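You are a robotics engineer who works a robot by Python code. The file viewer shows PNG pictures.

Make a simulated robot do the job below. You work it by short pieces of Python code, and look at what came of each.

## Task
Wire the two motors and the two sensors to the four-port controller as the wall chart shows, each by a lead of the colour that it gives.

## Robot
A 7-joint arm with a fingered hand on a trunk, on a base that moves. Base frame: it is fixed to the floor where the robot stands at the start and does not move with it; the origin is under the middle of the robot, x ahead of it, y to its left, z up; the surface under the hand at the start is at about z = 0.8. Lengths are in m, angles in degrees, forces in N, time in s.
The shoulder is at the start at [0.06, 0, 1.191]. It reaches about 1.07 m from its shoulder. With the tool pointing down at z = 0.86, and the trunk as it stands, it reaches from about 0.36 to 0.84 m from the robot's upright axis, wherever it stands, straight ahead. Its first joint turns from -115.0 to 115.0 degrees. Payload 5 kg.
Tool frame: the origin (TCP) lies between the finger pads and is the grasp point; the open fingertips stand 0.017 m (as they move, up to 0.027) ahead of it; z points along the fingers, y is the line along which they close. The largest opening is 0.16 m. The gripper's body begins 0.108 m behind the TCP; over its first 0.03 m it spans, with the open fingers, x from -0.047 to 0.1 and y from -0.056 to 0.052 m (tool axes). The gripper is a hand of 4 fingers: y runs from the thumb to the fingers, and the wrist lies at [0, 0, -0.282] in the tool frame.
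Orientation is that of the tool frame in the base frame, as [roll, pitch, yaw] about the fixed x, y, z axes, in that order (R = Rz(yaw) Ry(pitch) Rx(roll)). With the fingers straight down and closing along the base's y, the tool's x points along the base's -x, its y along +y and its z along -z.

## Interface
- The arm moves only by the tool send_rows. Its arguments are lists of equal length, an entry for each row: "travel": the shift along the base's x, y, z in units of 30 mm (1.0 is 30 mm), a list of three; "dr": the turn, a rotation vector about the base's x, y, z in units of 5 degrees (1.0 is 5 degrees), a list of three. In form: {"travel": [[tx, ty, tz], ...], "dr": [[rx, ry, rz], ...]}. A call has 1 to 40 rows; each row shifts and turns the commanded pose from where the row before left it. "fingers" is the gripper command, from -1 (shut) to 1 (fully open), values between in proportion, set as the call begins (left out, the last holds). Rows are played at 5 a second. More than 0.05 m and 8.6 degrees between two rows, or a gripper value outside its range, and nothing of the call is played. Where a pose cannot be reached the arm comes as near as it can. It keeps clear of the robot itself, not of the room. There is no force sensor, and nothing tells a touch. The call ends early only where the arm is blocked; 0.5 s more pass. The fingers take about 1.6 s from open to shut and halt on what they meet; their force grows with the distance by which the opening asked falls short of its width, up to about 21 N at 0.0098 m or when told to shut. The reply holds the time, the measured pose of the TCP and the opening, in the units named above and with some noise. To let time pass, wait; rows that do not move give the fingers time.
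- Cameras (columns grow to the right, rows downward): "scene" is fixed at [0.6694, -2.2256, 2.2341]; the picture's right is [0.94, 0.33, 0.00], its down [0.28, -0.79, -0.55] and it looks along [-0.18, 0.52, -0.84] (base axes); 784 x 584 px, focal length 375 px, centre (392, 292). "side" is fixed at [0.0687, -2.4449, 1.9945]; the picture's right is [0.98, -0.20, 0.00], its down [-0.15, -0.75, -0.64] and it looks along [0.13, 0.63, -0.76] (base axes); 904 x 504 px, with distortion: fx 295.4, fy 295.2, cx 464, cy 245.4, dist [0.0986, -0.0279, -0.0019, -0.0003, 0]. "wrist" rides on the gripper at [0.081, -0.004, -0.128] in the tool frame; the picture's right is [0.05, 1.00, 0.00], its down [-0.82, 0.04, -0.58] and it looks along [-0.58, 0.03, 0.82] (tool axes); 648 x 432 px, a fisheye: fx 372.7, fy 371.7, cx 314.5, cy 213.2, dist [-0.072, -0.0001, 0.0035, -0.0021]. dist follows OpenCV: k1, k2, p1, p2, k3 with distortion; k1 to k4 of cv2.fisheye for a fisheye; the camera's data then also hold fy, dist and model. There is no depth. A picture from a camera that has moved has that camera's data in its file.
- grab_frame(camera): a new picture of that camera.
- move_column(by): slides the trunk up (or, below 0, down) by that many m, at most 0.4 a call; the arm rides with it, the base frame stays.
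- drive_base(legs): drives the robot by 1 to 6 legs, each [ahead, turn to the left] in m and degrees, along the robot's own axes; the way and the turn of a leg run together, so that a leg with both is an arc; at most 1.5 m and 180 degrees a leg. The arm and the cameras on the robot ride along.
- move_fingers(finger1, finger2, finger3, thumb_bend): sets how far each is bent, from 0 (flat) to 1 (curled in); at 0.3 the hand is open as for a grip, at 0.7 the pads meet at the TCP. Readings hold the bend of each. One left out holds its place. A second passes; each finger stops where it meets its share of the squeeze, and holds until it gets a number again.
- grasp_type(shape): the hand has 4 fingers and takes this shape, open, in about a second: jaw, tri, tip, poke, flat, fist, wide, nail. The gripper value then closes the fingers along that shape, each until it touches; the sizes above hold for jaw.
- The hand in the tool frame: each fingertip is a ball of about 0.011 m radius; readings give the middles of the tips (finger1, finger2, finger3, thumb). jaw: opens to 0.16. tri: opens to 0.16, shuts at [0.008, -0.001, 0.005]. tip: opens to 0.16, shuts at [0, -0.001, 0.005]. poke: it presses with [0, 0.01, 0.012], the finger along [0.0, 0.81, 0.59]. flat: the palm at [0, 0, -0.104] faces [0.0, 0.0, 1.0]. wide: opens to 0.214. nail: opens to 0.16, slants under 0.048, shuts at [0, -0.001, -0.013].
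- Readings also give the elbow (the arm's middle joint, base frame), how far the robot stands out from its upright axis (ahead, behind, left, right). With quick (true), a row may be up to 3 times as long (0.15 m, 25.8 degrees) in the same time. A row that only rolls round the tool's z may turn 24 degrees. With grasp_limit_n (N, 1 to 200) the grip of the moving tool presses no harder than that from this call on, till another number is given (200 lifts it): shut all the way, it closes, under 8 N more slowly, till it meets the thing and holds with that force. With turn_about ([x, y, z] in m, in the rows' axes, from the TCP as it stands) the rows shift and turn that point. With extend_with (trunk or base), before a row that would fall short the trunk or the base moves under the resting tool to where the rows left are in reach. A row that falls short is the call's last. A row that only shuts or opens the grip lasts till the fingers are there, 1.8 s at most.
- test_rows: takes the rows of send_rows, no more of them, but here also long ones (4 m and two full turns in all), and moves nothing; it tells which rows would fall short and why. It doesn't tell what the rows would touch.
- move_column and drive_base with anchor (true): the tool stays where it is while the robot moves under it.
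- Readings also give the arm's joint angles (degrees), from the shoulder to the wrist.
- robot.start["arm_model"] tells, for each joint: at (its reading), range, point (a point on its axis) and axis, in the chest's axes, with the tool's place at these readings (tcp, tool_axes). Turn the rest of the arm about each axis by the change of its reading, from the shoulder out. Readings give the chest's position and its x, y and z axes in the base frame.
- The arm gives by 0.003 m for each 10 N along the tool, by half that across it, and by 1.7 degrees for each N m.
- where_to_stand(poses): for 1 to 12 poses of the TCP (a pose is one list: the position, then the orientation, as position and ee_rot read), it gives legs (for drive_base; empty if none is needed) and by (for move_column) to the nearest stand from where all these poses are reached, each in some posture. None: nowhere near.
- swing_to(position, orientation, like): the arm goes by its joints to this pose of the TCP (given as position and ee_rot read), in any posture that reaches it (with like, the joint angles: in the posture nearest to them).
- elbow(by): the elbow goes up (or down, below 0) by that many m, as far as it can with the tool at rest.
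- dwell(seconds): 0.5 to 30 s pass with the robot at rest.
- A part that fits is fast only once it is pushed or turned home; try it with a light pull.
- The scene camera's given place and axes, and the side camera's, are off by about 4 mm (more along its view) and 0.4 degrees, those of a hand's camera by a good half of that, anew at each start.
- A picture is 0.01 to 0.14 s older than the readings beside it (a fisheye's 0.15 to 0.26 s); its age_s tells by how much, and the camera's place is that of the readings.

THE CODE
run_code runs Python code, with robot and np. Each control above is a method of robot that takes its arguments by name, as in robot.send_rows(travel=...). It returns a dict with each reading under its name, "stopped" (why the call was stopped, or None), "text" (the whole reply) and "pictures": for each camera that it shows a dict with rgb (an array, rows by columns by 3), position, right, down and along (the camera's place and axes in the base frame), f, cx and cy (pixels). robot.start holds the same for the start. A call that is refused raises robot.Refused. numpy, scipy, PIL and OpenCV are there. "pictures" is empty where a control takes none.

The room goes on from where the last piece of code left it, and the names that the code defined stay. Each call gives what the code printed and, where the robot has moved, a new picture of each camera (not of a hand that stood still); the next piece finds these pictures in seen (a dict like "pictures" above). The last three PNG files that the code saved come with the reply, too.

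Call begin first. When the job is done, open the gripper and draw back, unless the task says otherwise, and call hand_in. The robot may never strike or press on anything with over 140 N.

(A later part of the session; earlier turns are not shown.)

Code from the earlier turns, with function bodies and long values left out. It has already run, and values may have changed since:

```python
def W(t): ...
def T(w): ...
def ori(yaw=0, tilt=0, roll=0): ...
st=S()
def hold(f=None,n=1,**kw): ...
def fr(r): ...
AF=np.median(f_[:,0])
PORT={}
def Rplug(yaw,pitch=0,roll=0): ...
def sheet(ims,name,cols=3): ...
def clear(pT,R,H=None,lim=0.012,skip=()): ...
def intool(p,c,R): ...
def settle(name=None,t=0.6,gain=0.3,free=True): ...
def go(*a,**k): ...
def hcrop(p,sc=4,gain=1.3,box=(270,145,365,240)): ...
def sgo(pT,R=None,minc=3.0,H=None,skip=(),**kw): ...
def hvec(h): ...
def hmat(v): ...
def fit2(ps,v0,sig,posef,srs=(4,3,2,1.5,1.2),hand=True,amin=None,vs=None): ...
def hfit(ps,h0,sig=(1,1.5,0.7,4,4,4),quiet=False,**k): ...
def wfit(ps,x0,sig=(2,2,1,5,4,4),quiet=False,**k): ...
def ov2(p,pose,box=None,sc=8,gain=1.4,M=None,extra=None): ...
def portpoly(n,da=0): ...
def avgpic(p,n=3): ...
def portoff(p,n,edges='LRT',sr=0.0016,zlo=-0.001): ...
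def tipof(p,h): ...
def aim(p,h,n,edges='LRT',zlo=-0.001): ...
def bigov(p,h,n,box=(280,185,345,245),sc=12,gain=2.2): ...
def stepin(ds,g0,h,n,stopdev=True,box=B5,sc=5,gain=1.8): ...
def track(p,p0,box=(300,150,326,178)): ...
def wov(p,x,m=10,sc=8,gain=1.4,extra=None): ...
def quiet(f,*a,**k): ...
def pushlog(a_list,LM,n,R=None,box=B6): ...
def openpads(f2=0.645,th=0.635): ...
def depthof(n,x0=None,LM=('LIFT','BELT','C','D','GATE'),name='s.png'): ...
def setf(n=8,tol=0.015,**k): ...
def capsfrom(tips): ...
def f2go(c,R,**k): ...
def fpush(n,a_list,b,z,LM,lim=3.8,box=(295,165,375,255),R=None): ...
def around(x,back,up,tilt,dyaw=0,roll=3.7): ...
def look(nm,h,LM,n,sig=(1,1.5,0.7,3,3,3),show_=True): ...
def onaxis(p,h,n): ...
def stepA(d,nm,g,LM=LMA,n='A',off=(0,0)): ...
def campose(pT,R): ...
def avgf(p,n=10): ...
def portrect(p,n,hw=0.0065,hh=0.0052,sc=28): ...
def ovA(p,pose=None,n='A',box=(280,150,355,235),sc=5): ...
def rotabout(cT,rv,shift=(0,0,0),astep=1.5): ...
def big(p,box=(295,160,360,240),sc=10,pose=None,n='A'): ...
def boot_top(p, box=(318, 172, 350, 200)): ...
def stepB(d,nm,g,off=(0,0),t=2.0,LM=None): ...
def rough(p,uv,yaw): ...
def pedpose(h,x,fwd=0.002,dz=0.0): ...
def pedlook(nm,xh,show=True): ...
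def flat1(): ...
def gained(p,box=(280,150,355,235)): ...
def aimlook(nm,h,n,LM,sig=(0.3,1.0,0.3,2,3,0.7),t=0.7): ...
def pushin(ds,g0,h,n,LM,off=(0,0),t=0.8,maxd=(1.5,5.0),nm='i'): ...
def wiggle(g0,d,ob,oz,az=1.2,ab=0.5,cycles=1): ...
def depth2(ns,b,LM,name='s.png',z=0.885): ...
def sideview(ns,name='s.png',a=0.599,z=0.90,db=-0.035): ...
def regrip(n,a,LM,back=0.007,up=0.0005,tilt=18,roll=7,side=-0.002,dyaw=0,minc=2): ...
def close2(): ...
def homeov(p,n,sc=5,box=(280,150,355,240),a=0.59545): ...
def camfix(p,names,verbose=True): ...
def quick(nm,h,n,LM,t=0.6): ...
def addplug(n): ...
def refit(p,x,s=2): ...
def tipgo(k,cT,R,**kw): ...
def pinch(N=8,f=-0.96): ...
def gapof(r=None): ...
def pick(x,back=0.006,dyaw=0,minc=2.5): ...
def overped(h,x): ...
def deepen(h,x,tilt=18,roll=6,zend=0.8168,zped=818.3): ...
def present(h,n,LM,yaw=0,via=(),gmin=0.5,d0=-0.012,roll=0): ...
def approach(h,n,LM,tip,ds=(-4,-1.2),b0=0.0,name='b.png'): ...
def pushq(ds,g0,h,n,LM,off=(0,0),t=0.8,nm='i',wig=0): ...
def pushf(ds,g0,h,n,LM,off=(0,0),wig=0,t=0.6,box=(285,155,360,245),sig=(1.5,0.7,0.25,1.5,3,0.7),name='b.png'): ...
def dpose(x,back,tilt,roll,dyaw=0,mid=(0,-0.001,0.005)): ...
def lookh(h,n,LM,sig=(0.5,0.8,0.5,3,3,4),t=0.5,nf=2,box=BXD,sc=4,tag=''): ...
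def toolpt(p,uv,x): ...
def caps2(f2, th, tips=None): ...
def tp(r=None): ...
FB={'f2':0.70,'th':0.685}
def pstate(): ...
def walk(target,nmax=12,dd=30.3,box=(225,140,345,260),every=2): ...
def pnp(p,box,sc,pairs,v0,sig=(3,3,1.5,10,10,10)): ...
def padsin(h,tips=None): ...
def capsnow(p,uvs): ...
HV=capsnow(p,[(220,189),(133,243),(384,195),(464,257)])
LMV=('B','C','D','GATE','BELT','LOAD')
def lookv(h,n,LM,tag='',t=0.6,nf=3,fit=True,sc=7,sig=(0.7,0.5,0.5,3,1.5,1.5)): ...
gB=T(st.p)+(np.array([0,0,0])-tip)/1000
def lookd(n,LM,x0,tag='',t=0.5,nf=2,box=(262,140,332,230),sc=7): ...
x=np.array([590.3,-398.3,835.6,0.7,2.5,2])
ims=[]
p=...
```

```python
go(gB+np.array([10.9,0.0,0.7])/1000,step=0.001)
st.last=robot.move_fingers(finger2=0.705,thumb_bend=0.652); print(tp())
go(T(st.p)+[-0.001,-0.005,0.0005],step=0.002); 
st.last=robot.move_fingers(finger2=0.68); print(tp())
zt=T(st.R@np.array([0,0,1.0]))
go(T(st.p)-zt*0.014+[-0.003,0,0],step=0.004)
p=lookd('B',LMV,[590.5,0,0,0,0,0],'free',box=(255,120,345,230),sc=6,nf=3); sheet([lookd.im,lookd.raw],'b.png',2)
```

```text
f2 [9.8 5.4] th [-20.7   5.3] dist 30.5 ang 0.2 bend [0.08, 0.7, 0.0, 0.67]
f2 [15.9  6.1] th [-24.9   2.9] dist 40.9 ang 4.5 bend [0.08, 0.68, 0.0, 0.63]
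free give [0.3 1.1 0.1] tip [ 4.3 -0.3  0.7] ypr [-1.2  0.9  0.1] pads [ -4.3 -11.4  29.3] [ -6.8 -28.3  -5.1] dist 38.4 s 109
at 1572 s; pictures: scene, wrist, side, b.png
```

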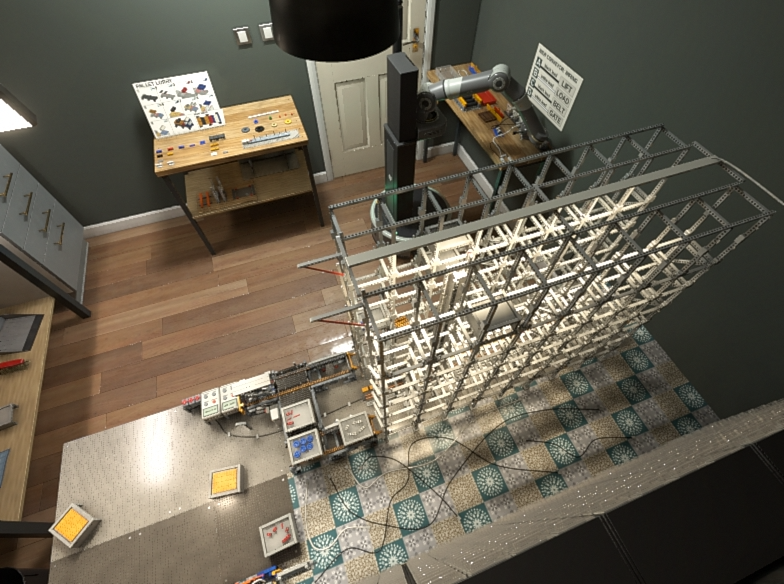

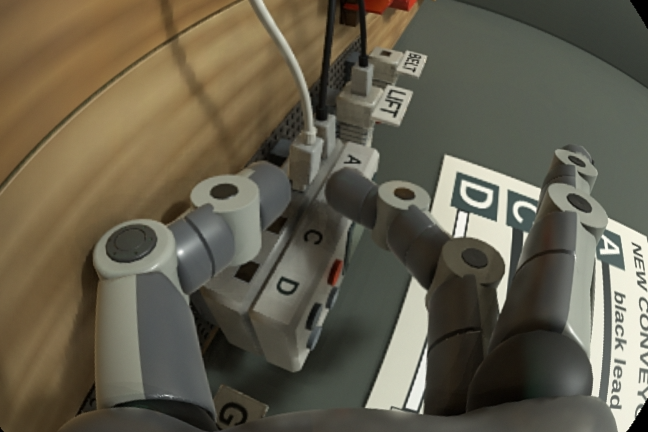

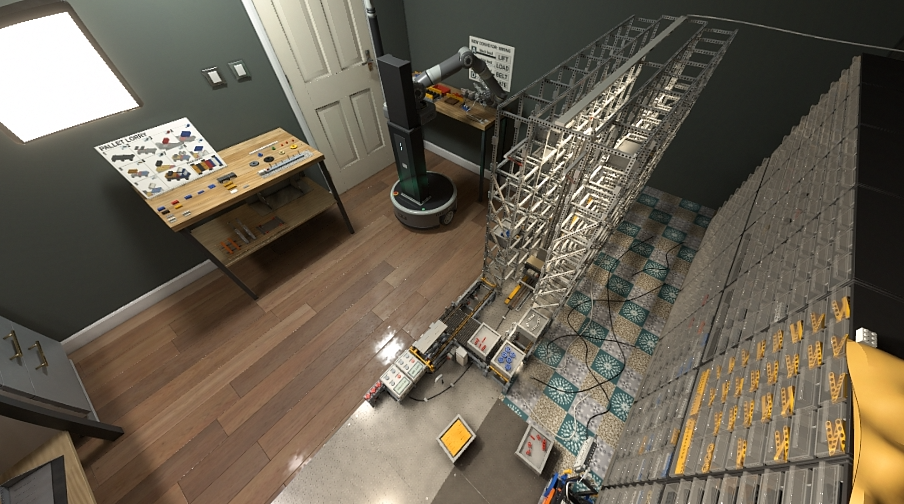

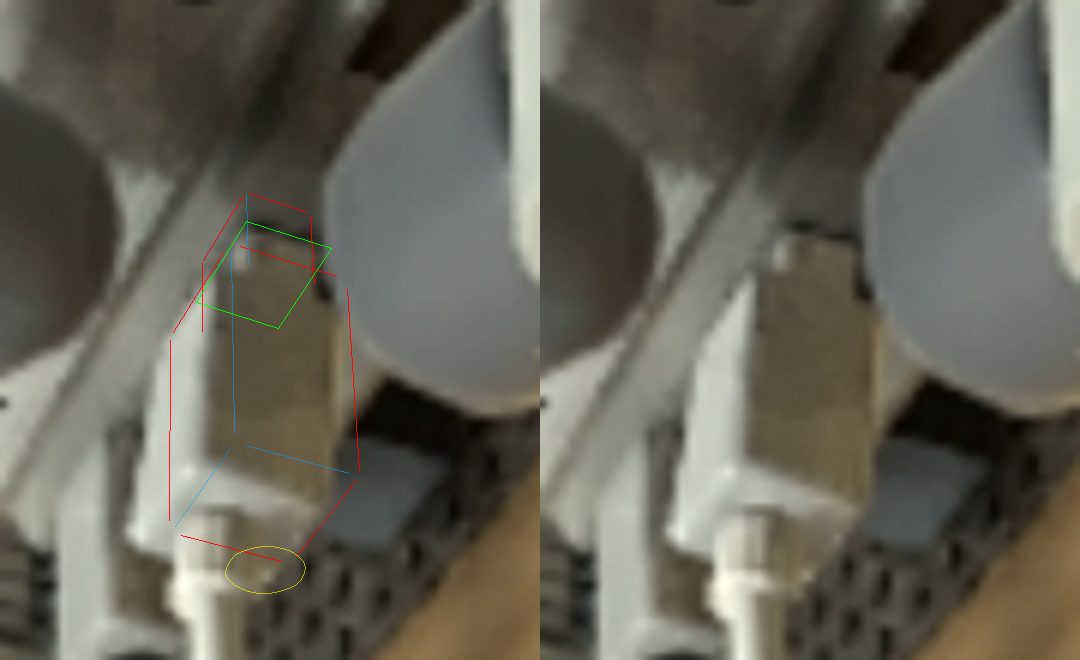

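```python
p=avgpic(quiet(settle,'lh',gain=0,t=1.0),5); camfix(p,LMV); q=gained(p); ims=[]; bx=(270,120,345,215)
for x0 in ([590.3,PORT['B'][1]*1000+0.8,PORT['B'][2]*1000+1.7,-3,-6,0],[590.3,PORT['B'][1]*1000+1.6,PORT['B'][2]*1000+1.0,-6,-4,0]):
    x=wfit([q],x0,sig=(1.2,0.6,0.6,3,3,3),amin=AF-0.001,srs=(3,2,1.5,1.2)); hh=intool(p,W(x[:3]/1000),Rplug(*x[3:])); print(np.round((tipof(p,hh)-PORT['B'])*1000,1))
    ims.append(ov2(q,(W(x[:3]/1000),Rplug(*x[3:])),box=bx,sc=7,gain=1.0,extra=[portpoly('B')]))
ims.append(hcrop(q,7,1.2,bx)); sheet(ims,'a.png',3); print(tp())
```

```text
cam shift [-0.35  0.98 -0.09] true-cmd [0.3  1.09 0.09] ['D', 'BELT']
world abz,yaw,pitch,roll [ 589.37 -396.54  838.91   -3.21   -5.54    3.41] sd [0.47 0.47 0.22 0.91 0.4  1.03] n 39 med 0.18
[ 1.9 -0.   0.3]
world abz,yaw,pitch,roll [ 590.16 -395.79  838.56   -3.89   -5.25    3.96] sd [0.48 0.47 0.22 0.92 0.4  1.04] n 40 med 0.21
[2.7 0.5 0. ]
f2 [15.9  6.1] th [-22.4   3.9] dist 38.4 ang 3.3 bend [0.06, 0.68, 0.0, 0.65]
at 1573 s; pictures: scene, wrist, side, a.png
```

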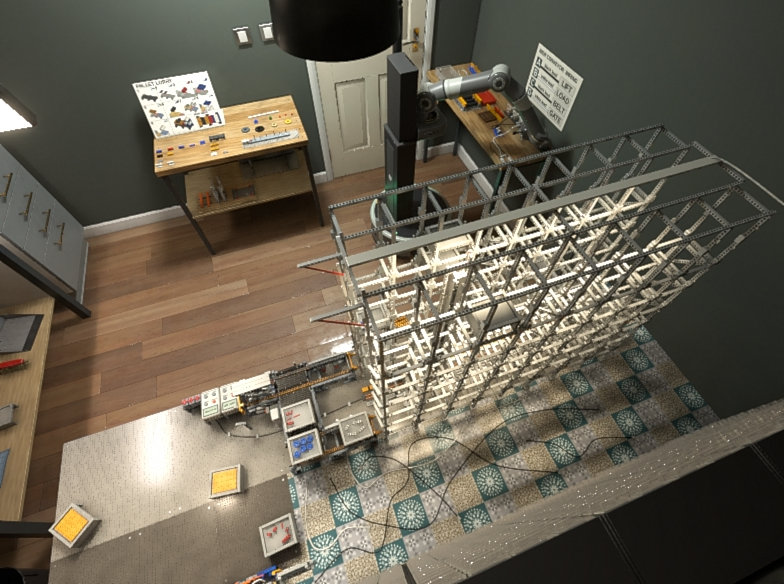

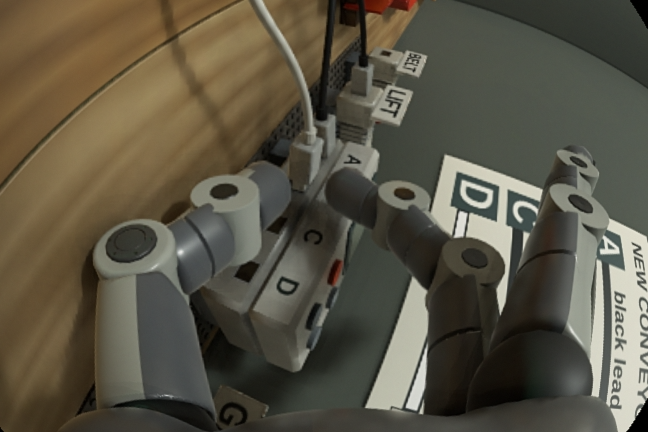

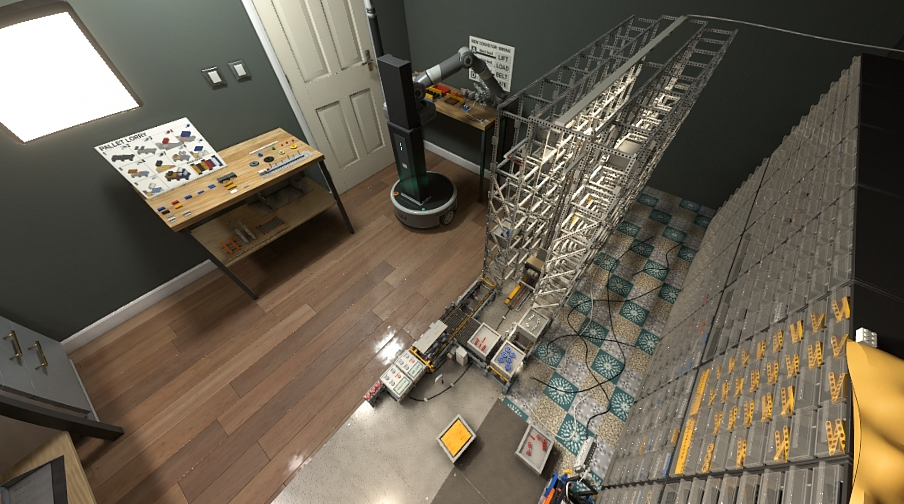

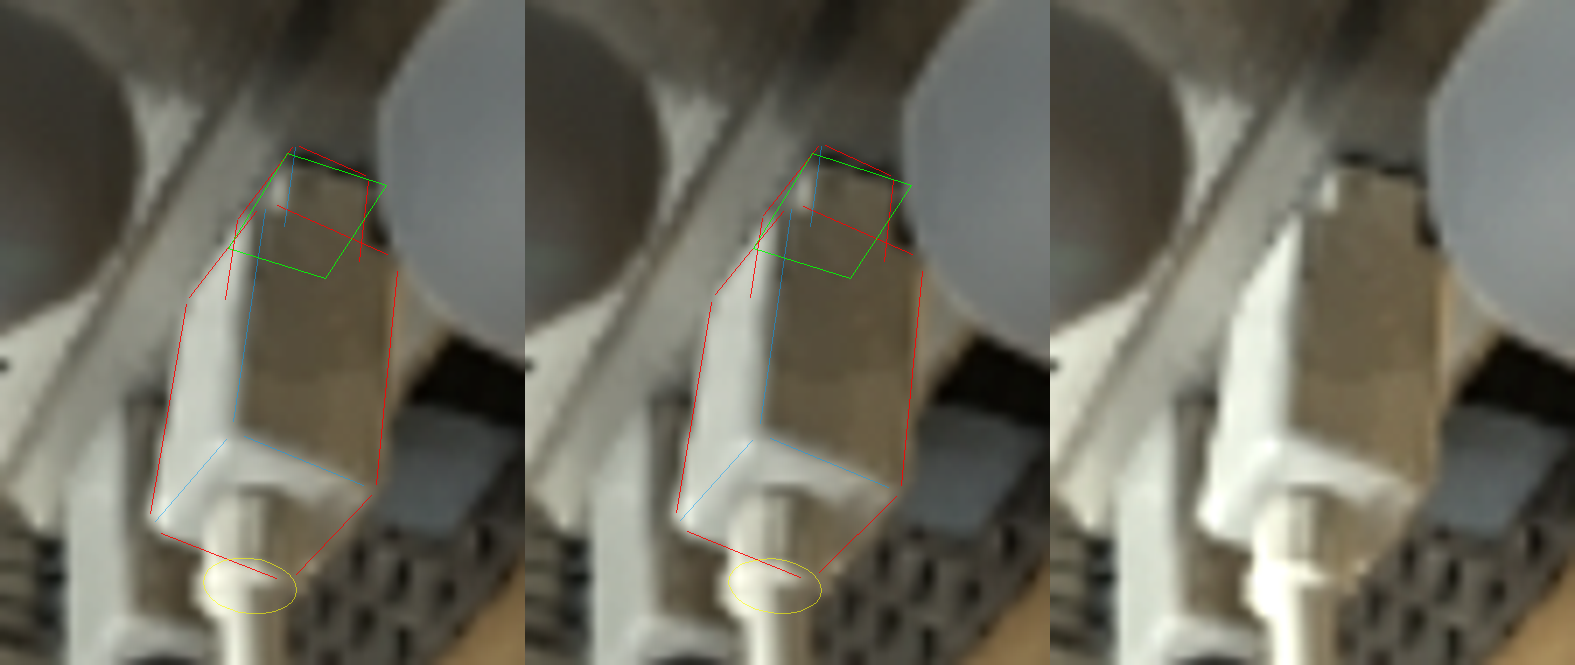

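```python
xB=np.array([589.8,-396.2,838.7,-3.5,-5.4,2.0])
sgo(T(st.p)-zt*0.015+[-0.008,0,0.003],step=0.006,minc=2)
r=hold(-0.70,3,grasp_limit_n=200); fr(r)
st.last=robot.move_fingers(finger1=0,finger3=0); flat1()
Rf=ori(0,20,46); zt=T(Rf@np.array([0,0,1.0])); MID=np.array([0,-0.001,0.0048])
rear=T(W(xB[:3]/1000)+Rplug(*xB[3:])@np.array([-0.01085,0,0])); print(rear)
gF=rear+[-0.012,0.0002,0.0003]-T(Rf@MID)
print(clear(gF,Rf,capsfrom(st.last['fingertips'])))
sgo(gF-zt*0.03,Rf,step=0.008,astep=3,minc=3); sgo(gF-zt*0.012,Rf,step=0.005,minc=2)
p=avgpic(quiet(settle,'lh',gain=0.3,t=0.8),4); camfix(p,LMV); q=gained(p)
x=wfit([q],xB,sig=(1.0,0.6,0.6,2,2,2),amin=AF-0.001,srs=(3,2,1.5,1.2)); print(np.round((tipof(p,intool(p,W(x[:3]/1000),Rplug(*x[3:])))-PORT['B'])*1000,1))
bx=(260,140,370,260); sheet([ov2(q,(W(x[:3]/1000),Rplug(*x[3:])),box=bx,sc=6,gain=1.0,extra=[portpoly('B'),portpoly('C')])],'b.png',1)
```

```text
clear {'th/table': 4.5}
w 0.024 bend [0.01, 0.64, 0.0, 0.64] tips [[0.0307, 0.1237, -0.0139], [0.0001, 0.0223, 0.007], [-0.0301, 0.1247, -0.0155], [0.0008, -0.0241, 0.0042]] None
w 0.1403 bend [0.0, 0.64, 0.0, 0.64] tips [[0.0299, 0.1254, -0.0164], [0.0001, 0.0223, 0.007], [-0.0296, 0.1263, -0.0163], [0.0008, -0.0241, 0.0042]] None
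[ 0.5790183  -0.39554056  0.83972108]
{'th/table': 8.8, 'f2/plA': 10.5, 'f2/btA': 8.8}
   cam shift [-0.09 -0.25 -0.43] true-cmd [ 0.08 -0.07  0.13] ['D', 'BELT']
world abz,yaw,pitch,roll [ 588.97 -396.84  839.21   -5.4    -5.01    6.18] sd [0.6  0.3  0.28 0.62 0.45 1.3 ] n 40 med 0.24
[ 1.5 -1.1  0.8]
at 1581 s; pictures: scene, wrist, side, b.png
```

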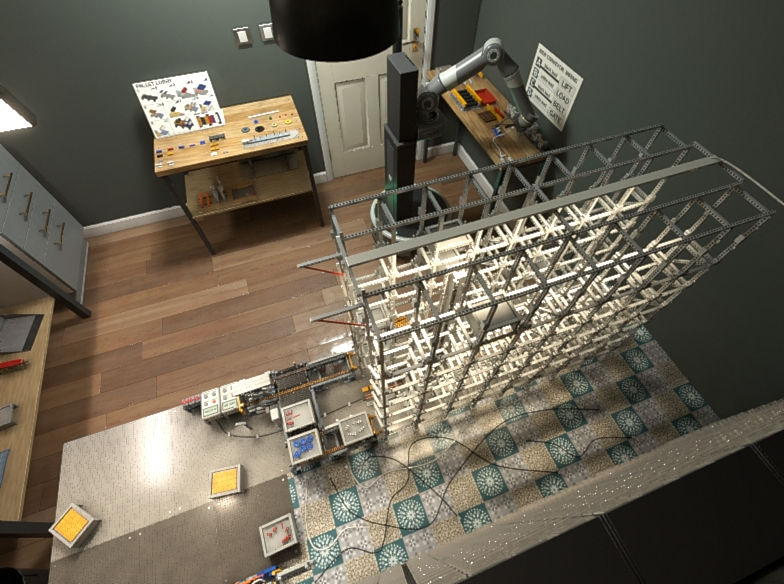

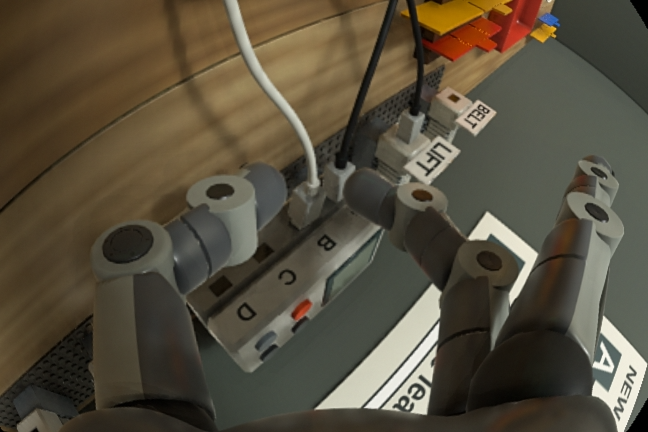

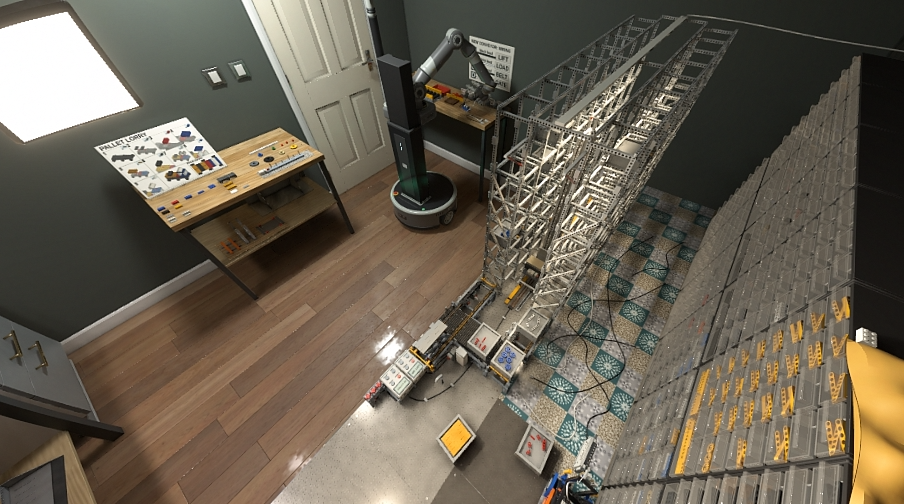

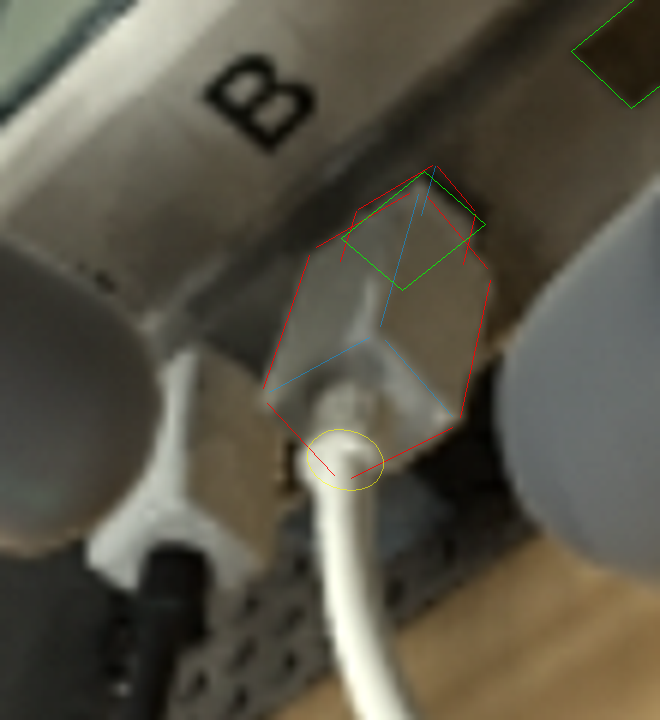

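```python
xB=np.array([589.7,-396.3,838.7,-4.3,-5.2,4.5])
Rf=ori(0,20,49); zt=T(Rf@np.array([0,0,1.0]))
rear=T(W(xB[:3]/1000)+Rplug(*xB[3:])@np.array([-0.01085,0,0]))
gF=rear+[-0.012,0.0002,0.0003]-T(Rf@MID)
sgo(gF,Rf,step=0.004,astep=2,minc=2)
for k in range(2):
    p=avgpic(quiet(settle,'lh',gain=0,t=0.7),2); camfix(p,LMV); e=gF-T(p['tcp']); print('err',np.round(e*1000,2))
    if np.abs(e).max()<0.0005: break
    go(T(st.p)+np.clip(e*0.8,-0.002,0.002),step=0.002)
bx=(265,150,365,260); ims=[]
def ovx(p,x,sc=5): return ov2(gained(p),(W(x[:3]/1000),Rplug(*x[3:])),box=bx,sc=sc,gain=1.0,extra=[portpoly('B')])
ims.append(ovx(p,xB))
for f in (-0.80,-0.86):
    hold(f,2); p=avgpic(quiet(settle,'lh',gain=0,t=0.6),2); camfix(p,LMV,False); print(tp()); ims.append(ovx(p,xB))
print(padsin(intool(p,W(xB[:3]/1000),Rplug(*xB[3:]))))
sheet(ims,'a.png',3)
```

```text
clear {'th/table': 7.2}
   cam shift [0.21 0.83 0.71] true-cmd [-0.35 -1.05 -0.46] ['C', 'D', 'BELT']
err [0.35 1.05 0.46]
   cam shift [0.05 0.6  0.02] true-cmd [ 0.15 -0.87 -0.07] ['C', 'D', 'BELT']
err [-0.43  0.03 -0.29]
f2 [18.5  5.2] th [-22.1   3.5] dist 40.6 ang 2.4 bend [0.02, 0.66, 0.07, 0.66]
f2 [15.5  6.6] th [-19.3   4.5] dist 34.9 ang 3.5 bend [0.02, 0.67, 0.02, 0.67]
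[array([-24.5,  12.3,   9.6]), array([-20.3, -14. , -12.9])]
at 1587 s; pictures: scene, wrist, side, a.png
```

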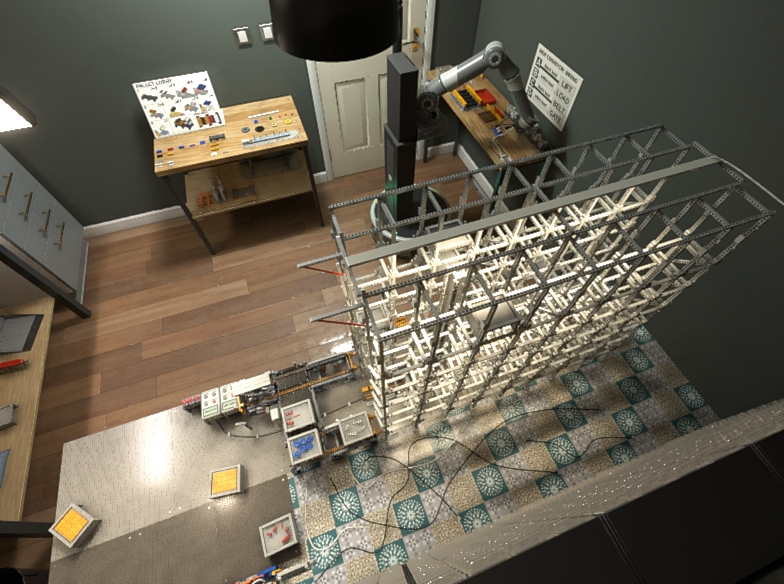

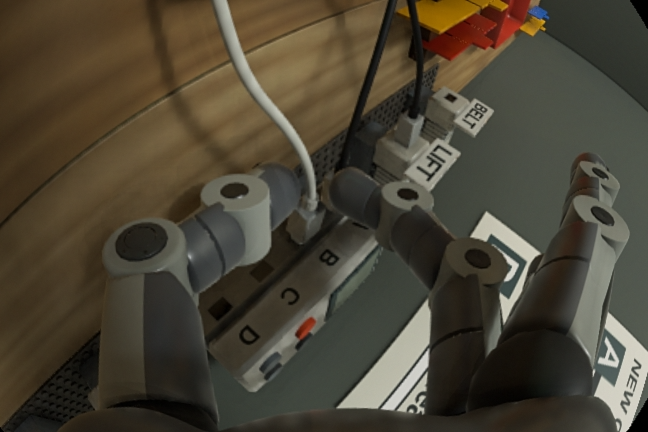

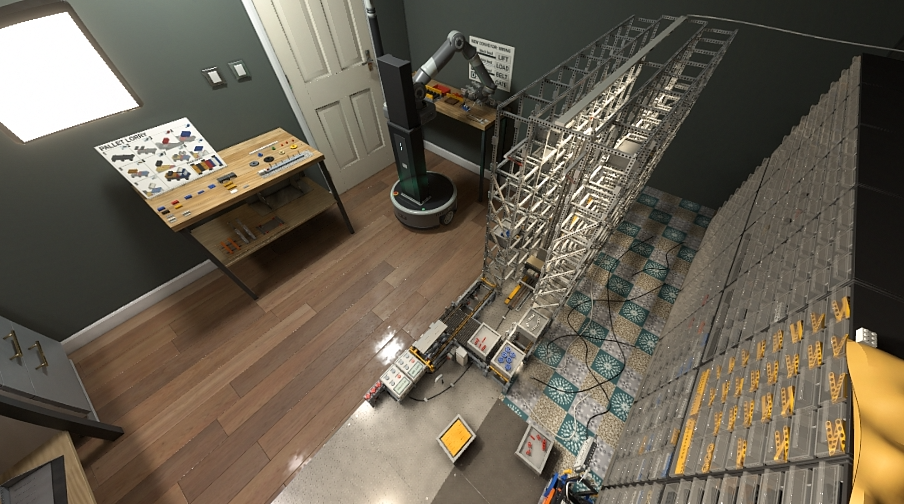

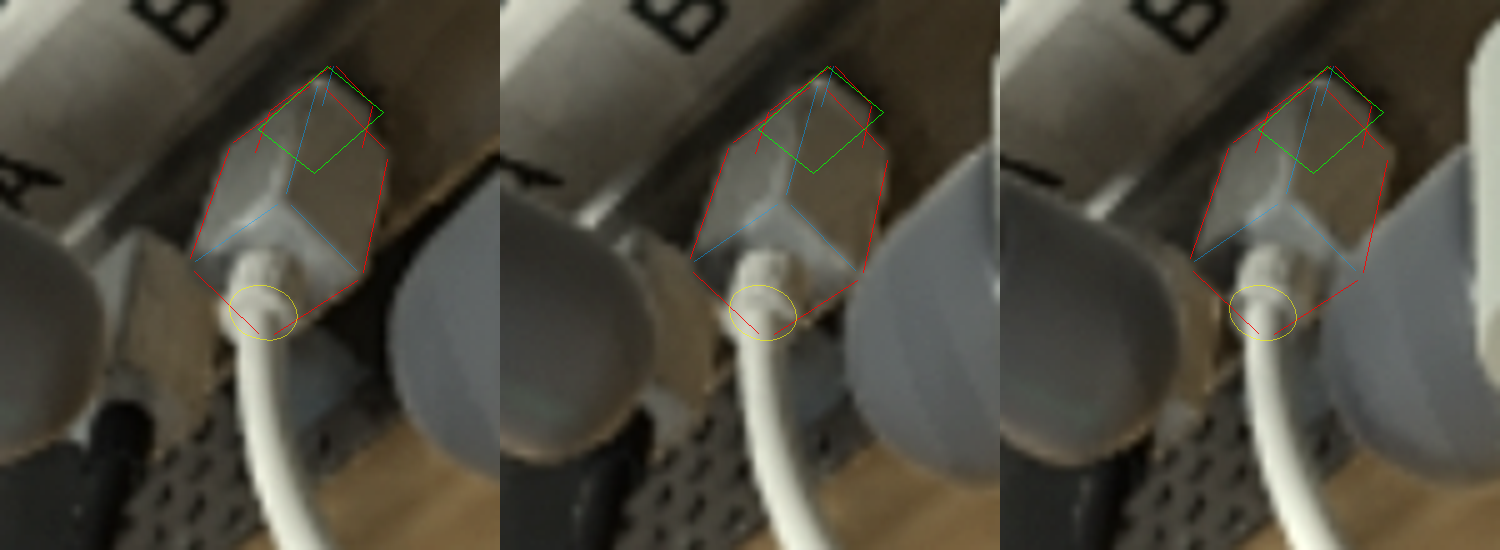

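```python
bx=(265,150,365,260)
def step_f(dv,f=None,tag='',x0=None,wig=0):
    if f is not None: hold(f,1)
    go(T(st.p)+np.array(dv)/1000,step=0.0008)
    return lookd('B',LMV,x0,tag,box=bx,sc=5)
ims=[]
p=step_f([1.7,-0.7,-0.9],tag='s1',x0=xB); ims.append(lookd.im)
p=step_f([1.3,-0.8,-1.0],f=-0.92,tag='s2',x0=p['x']); ims.append(lookd.im)
print(np.round((T(p['tcp']+p['Rt']@MID)-PORT['B'])*1000,1)); sheet(ims+[lookd.raw],'b.png',3)
```

```text
s1 give [-0.8 -0.6  0.6] tip [ 2.9 -0.9  0.4] ypr [-5.7 -4.1  3.6] pads [-24.4  11.5  10.4] [-20.7 -13.8 -11.3] dist 33.5 s 102
s2 give [-1.7 -0.1  0.3] tip [ 3.4 -0.6  0.3] ypr [-2.2 -3.8  3.4] pads [-23.3   8.3   7.5] [-22.1 -10.3  -9.9] dist 25.5 s 122
[-37.8   1.5   2. ]
at 1591 s; pictures: scene, wrist, side, b.png
```

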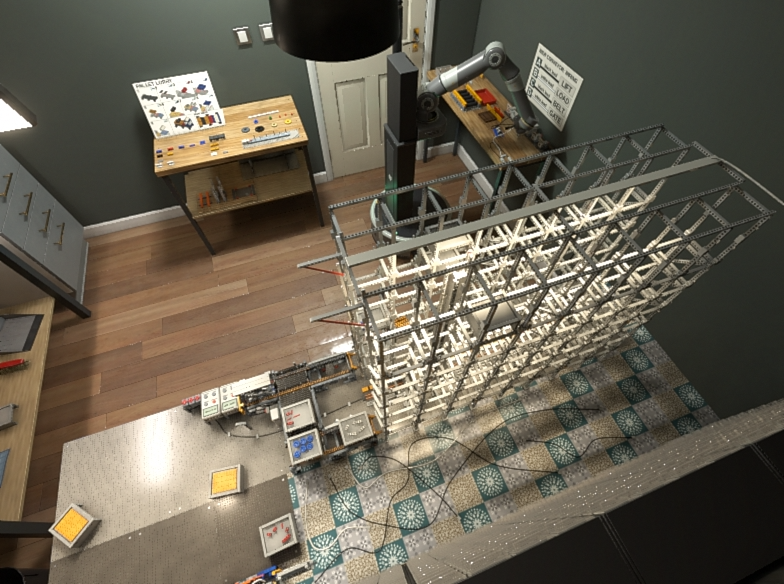

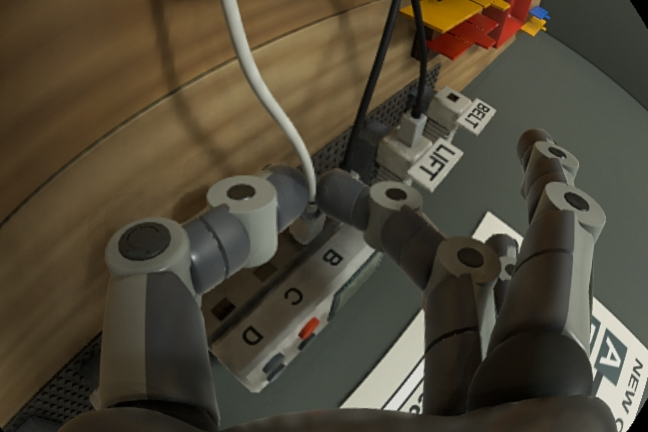

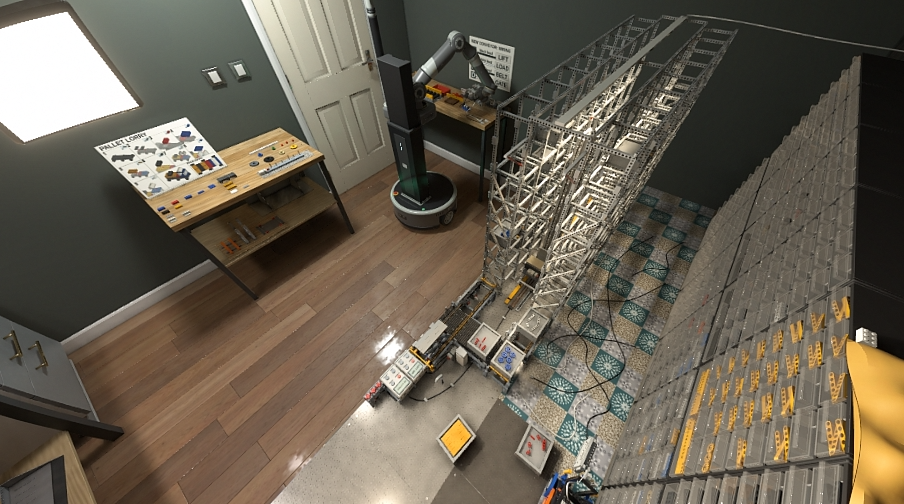

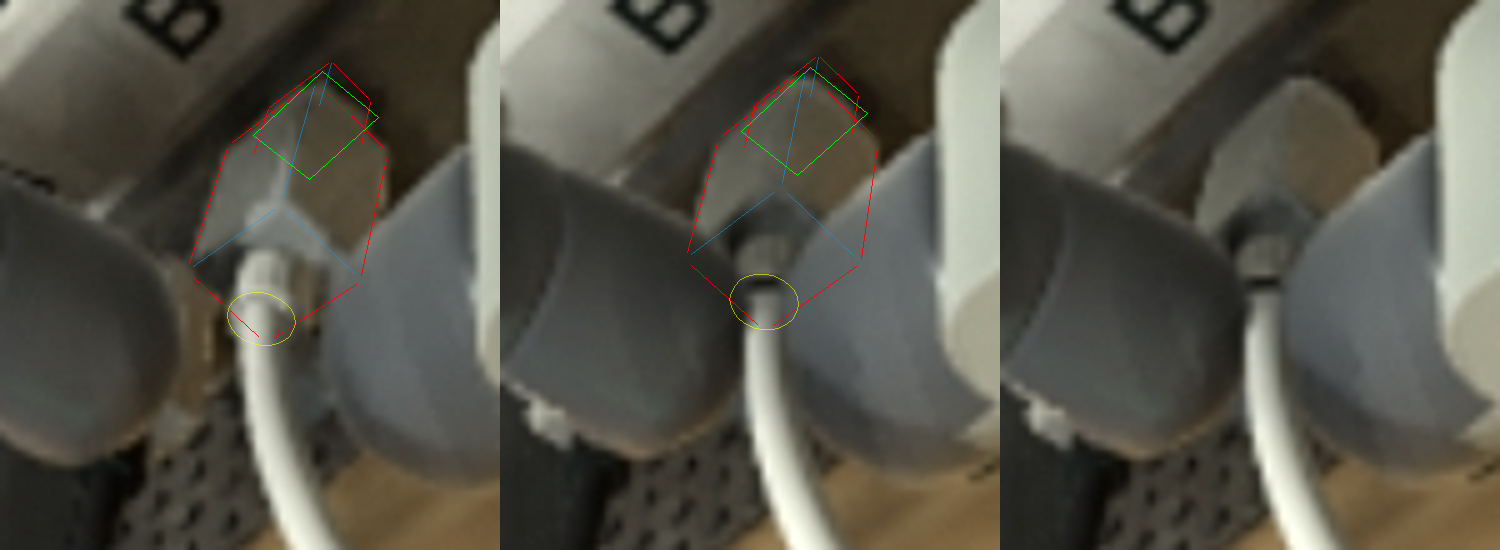

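```python
for k in range(2):
    st.last=robot.dwell(seconds=0.5); fr(st.last)
print(clear(T(st.p)+[0.008,-0.0015,-0.002],st.R,capsfrom(st.last['fingertips']),lim=0.02))
```

```text
w 0.0086 bend [0.23, 0.71, 0.23, 0.68] tips [[0.0298, 0.0989, 0.0019], [-0.0001, 0.0107, 0.0043], [-0.0298, 0.1002, 0.0019], [0.0003, -0.0148, 0.0031]] None
w 0.0086 bend [0.23, 0.71, 0.23, 0.68] tips [[0.0298, 0.0989, 0.0019], [-0.0001, 0.0107, 0.0043], [-0.0298, 0.1002, 0.0019], [0.0003, -0.0148, 0.0031]] None
{'th/table': 12.1, 'f2/ctrl': 17.2, 'th/ctrl': 15.6, 'f2/plA': 4.7, 'th/plA': 19.4, 'f2/btA': 7.4}
at 1592 s; pictures: scene, wrist, side
```

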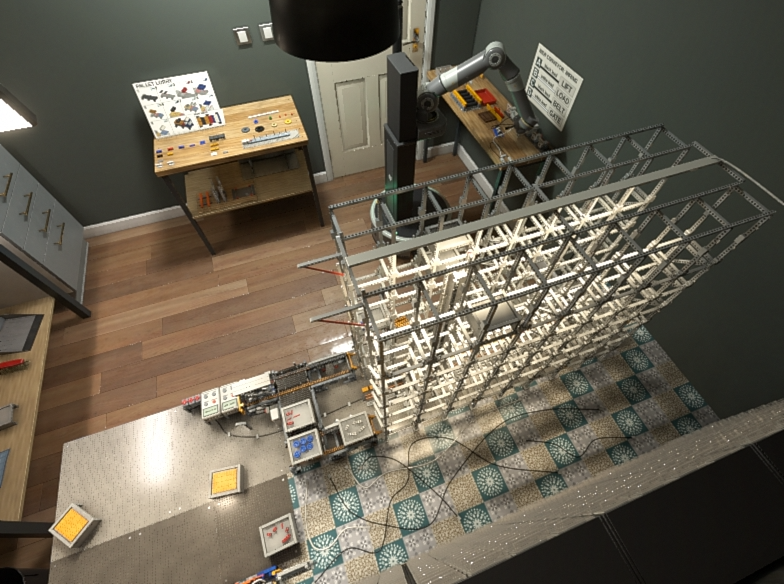

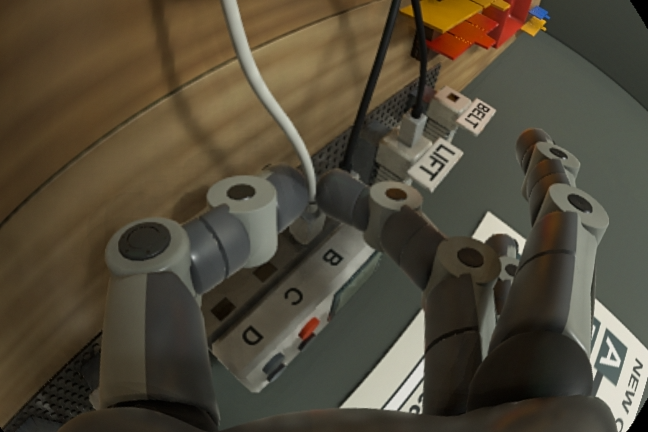

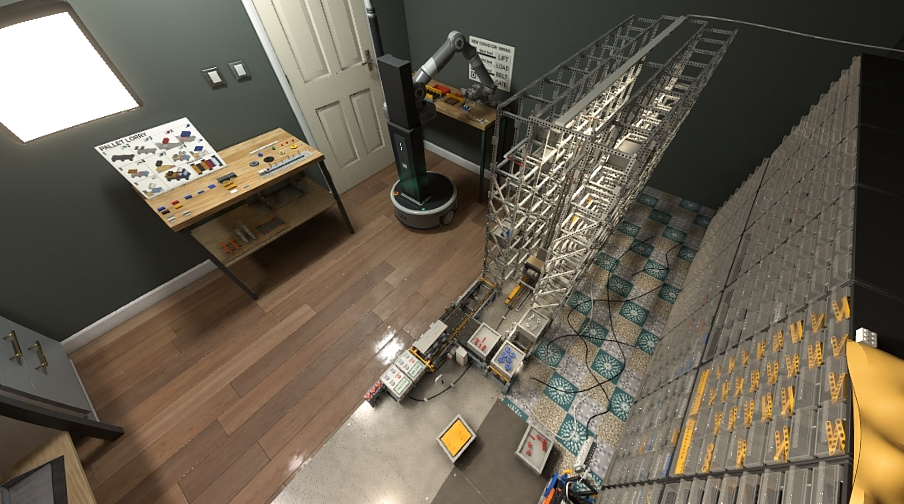

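```python
ims=[]
p=step_f([1.2,-0.8,-1.3],tag='s3',x0=p['x']); ims.append(lookd.im); print(np.round((T(p['tcp']+p['Rt']@MID)-PORT['B'])*1000,1))
p=step_f([1.5,-0.3,-0.8],tag='s4',x0=p['x']); ims.append(lookd.im); print(np.round((T(p['tcp']+p['Rt']@MID)-PORT['B'])*1000,1))
sheet(ims+[lookd.raw],'a.png',3)
```

```text
s3 give [-2.  -0.2  0.7] tip [5.2 0.3 0.2] ypr [ 0.4 -1.5  1. ] pads [-23.3   8.    8.7] [-23.7  -9.8  -9.6] dist 25.5 s 146
[-36.8   0.6   1. ]
s4 give [-2.4 -0.2  0.6] tip [ 5.1 -0.2  0.4] ypr [ 0.3 -0.6  2.3] pads [-22.1   8.4   8.2] [-22.7  -9.8  -9.7] dist 25.5 s 156
[-35.8   0.3   0.2]
at 1594 s; pictures: scene, wrist, side, a.png
```

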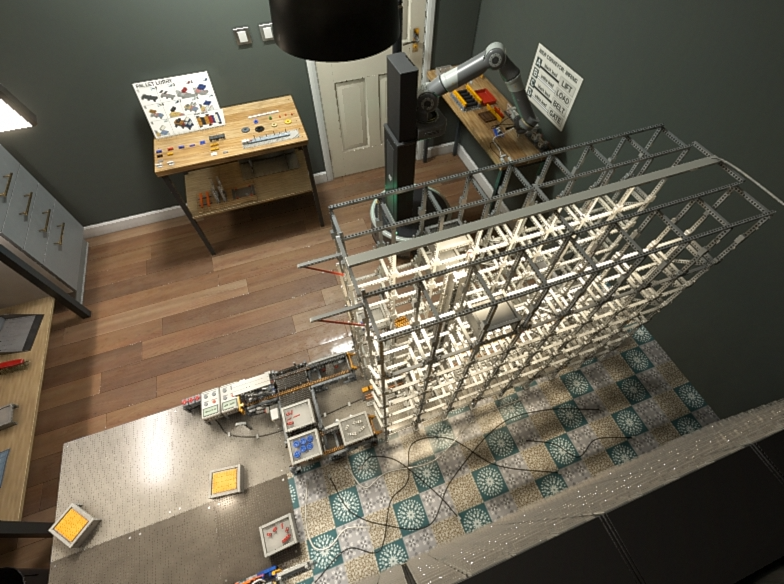

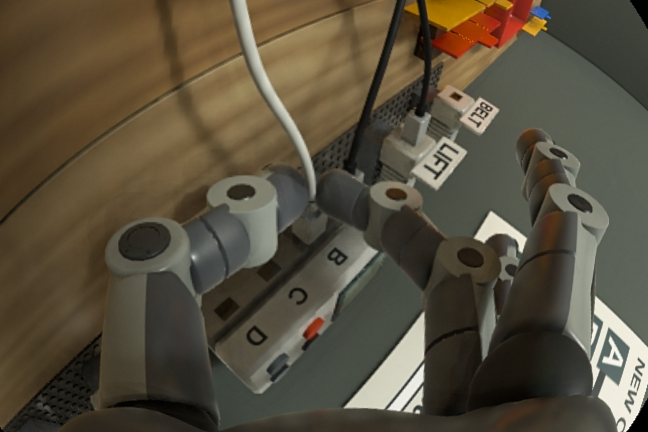

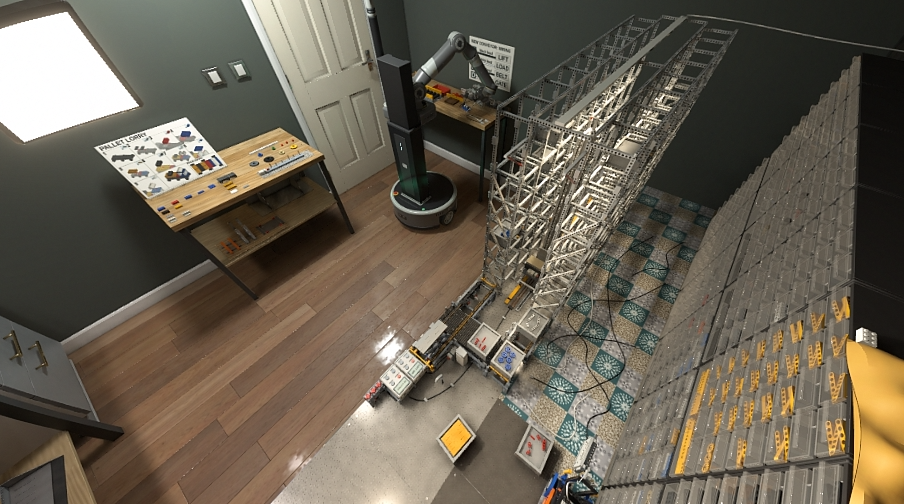

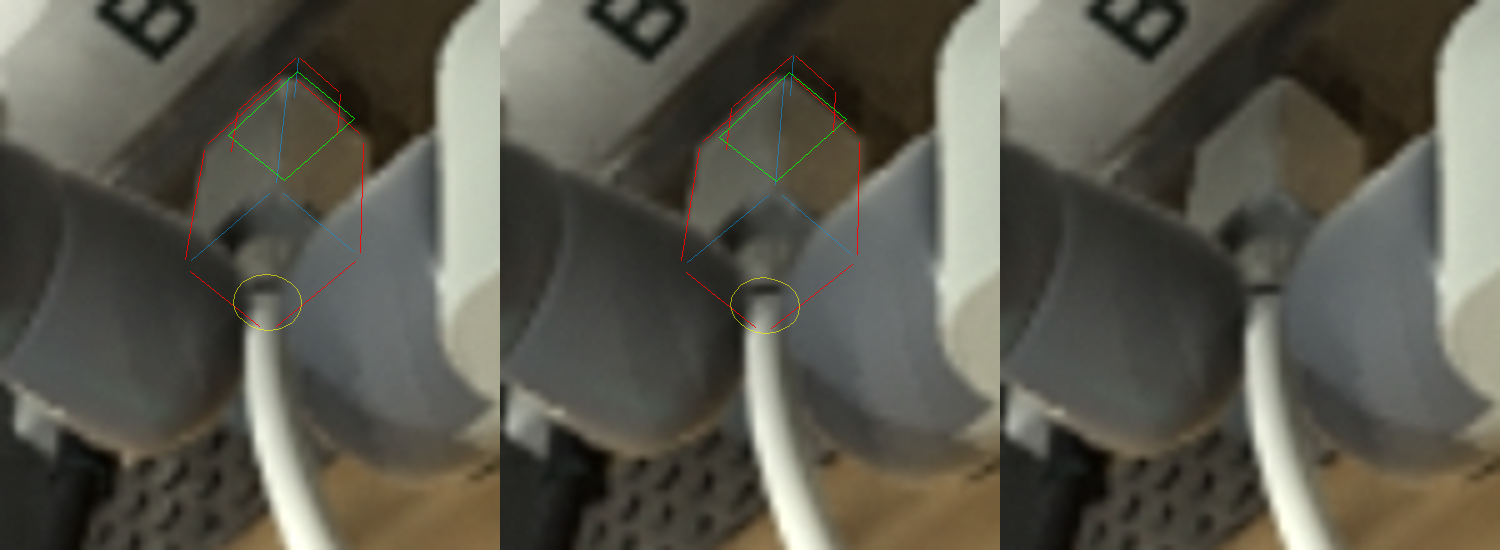

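```python
gP=T(st.p).copy(); ims=[]
for d in (1.5,3.0,4.5):
    wiggle(gP,d,0,0,az=1.2,ab=0.3); p=lookd('B',LMV,p['x'],d,box=bx,sc=5); ims.append(lookd.im); print('   fork',np.round((T(p['tcp']+p['Rt']@MID)-PORT['B'])*1000,1))
    if T(p['tcp']-st.p)[0]<-0.0052: break
sheet(ims,'b.png',3)
```

```text
1.5 give [-2.5 -0.5 -0. ] tip [6.2 0.3 0.4] ypr [ 1.5  0.6 -1.1] pads [-21.4   8.    8.9] [-22.8  -9.1 -10. ] dist 25.5 s 111
   fork [-34.4   0.   -0.4]
3.0 give [-2.3 -0.4  0.9] tip [ 6.9 -0.7  1.3] ypr [-0.7  3.1  0.9] pads [-20.2   7.8  10.4] [-21.8 -10.   -7.8] dist 25.5 s 136
   fork [-32.7   0.1   0.5]
4.5 give [-2.8 -0.6  0.8] tip [ 8.  -1.5  1.3] ypr [-4.3  3.8  1.8] pads [-20.7   6.   10.7] [-21.4 -12.1  -7.3] dist 25.5 s 81
   fork [-31.7  -0.1   0.4]
at 1603 s; pictures: scene, wrist, side, b.png
```

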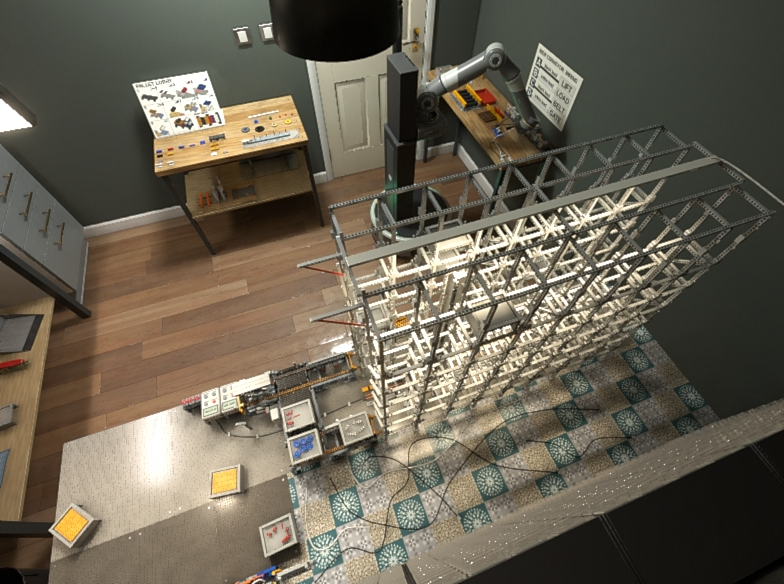

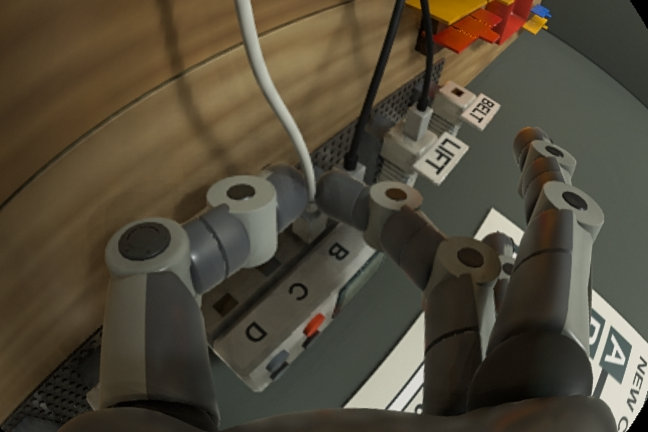

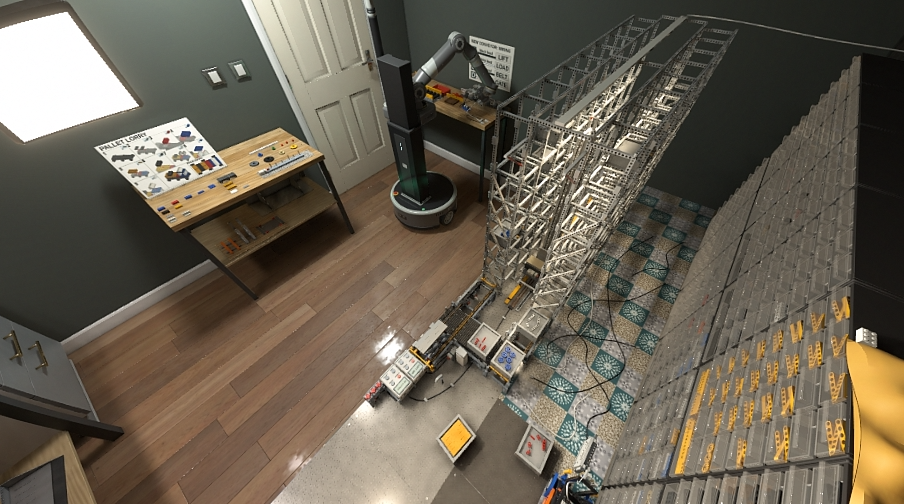

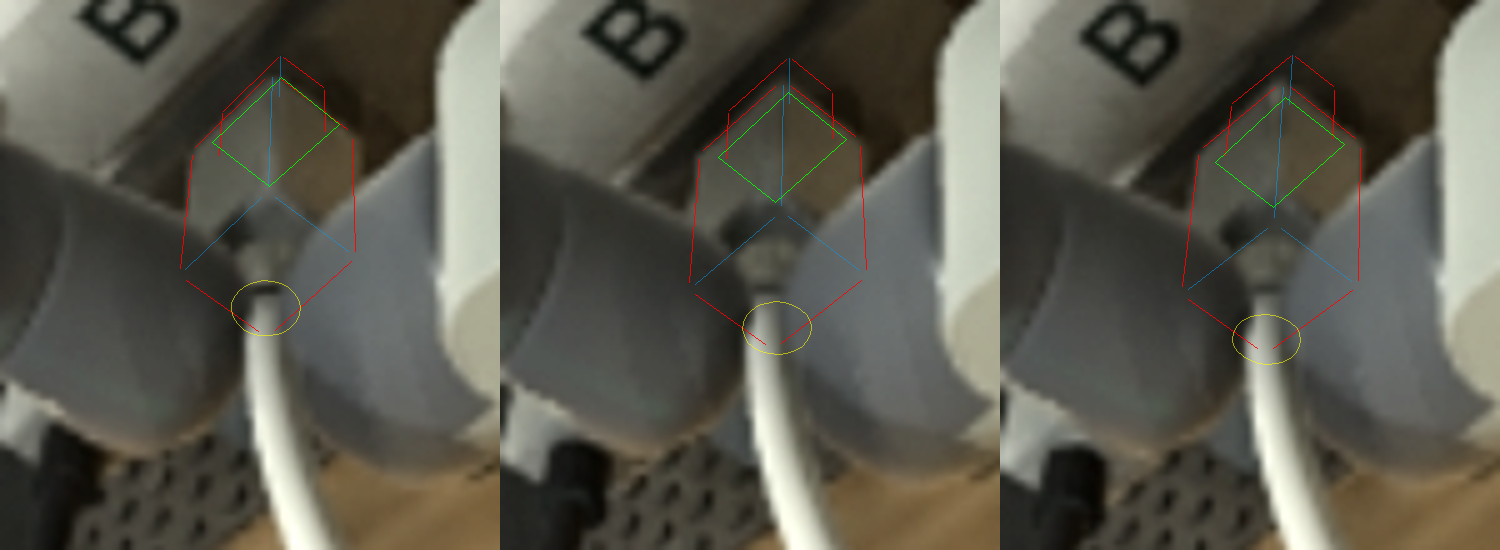

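```python
def lookf(n,LM,tag='',box=None,t=0.5):
    p=avgpic(quiet(settle,'lh',gain=0,t=t),2); camfix(p,LM,False); p['give']=T(p['tcp']-st.p)*1000; p['fork']=(T(p['tcp']+p['Rt']@MID)-PORT[n])*1000
    print(tag,'give',np.round(p['give'],1),'fork',np.round(p['fork'],1),'dist %.1f'%pstate()[0],camfix.used); lookf.im=homeov(p,n,box=box or (265,150,365,260)); return p
ims=[]
for d in (5.7,6.9):
    wiggle(gP,d,0,0,az=0.8,ab=0.2); p=lookf('B',LMV,d); ims.append(lookf.im)
    if p['give'][0]<-4.8: break
sheet(ims,'a.png',3)
```

```text
5.7 give [-3.2 -0.2 -0.4] fork [-30.9   0.4  -0.8] dist 25.5 ['D', 'BELT']
6.9 give [-4.   0.2 -0.3] fork [-30.5   0.7  -0.7] dist 25.5 ['D', 'BELT']
at 1608 s; pictures: scene, wrist, side, a.png
```

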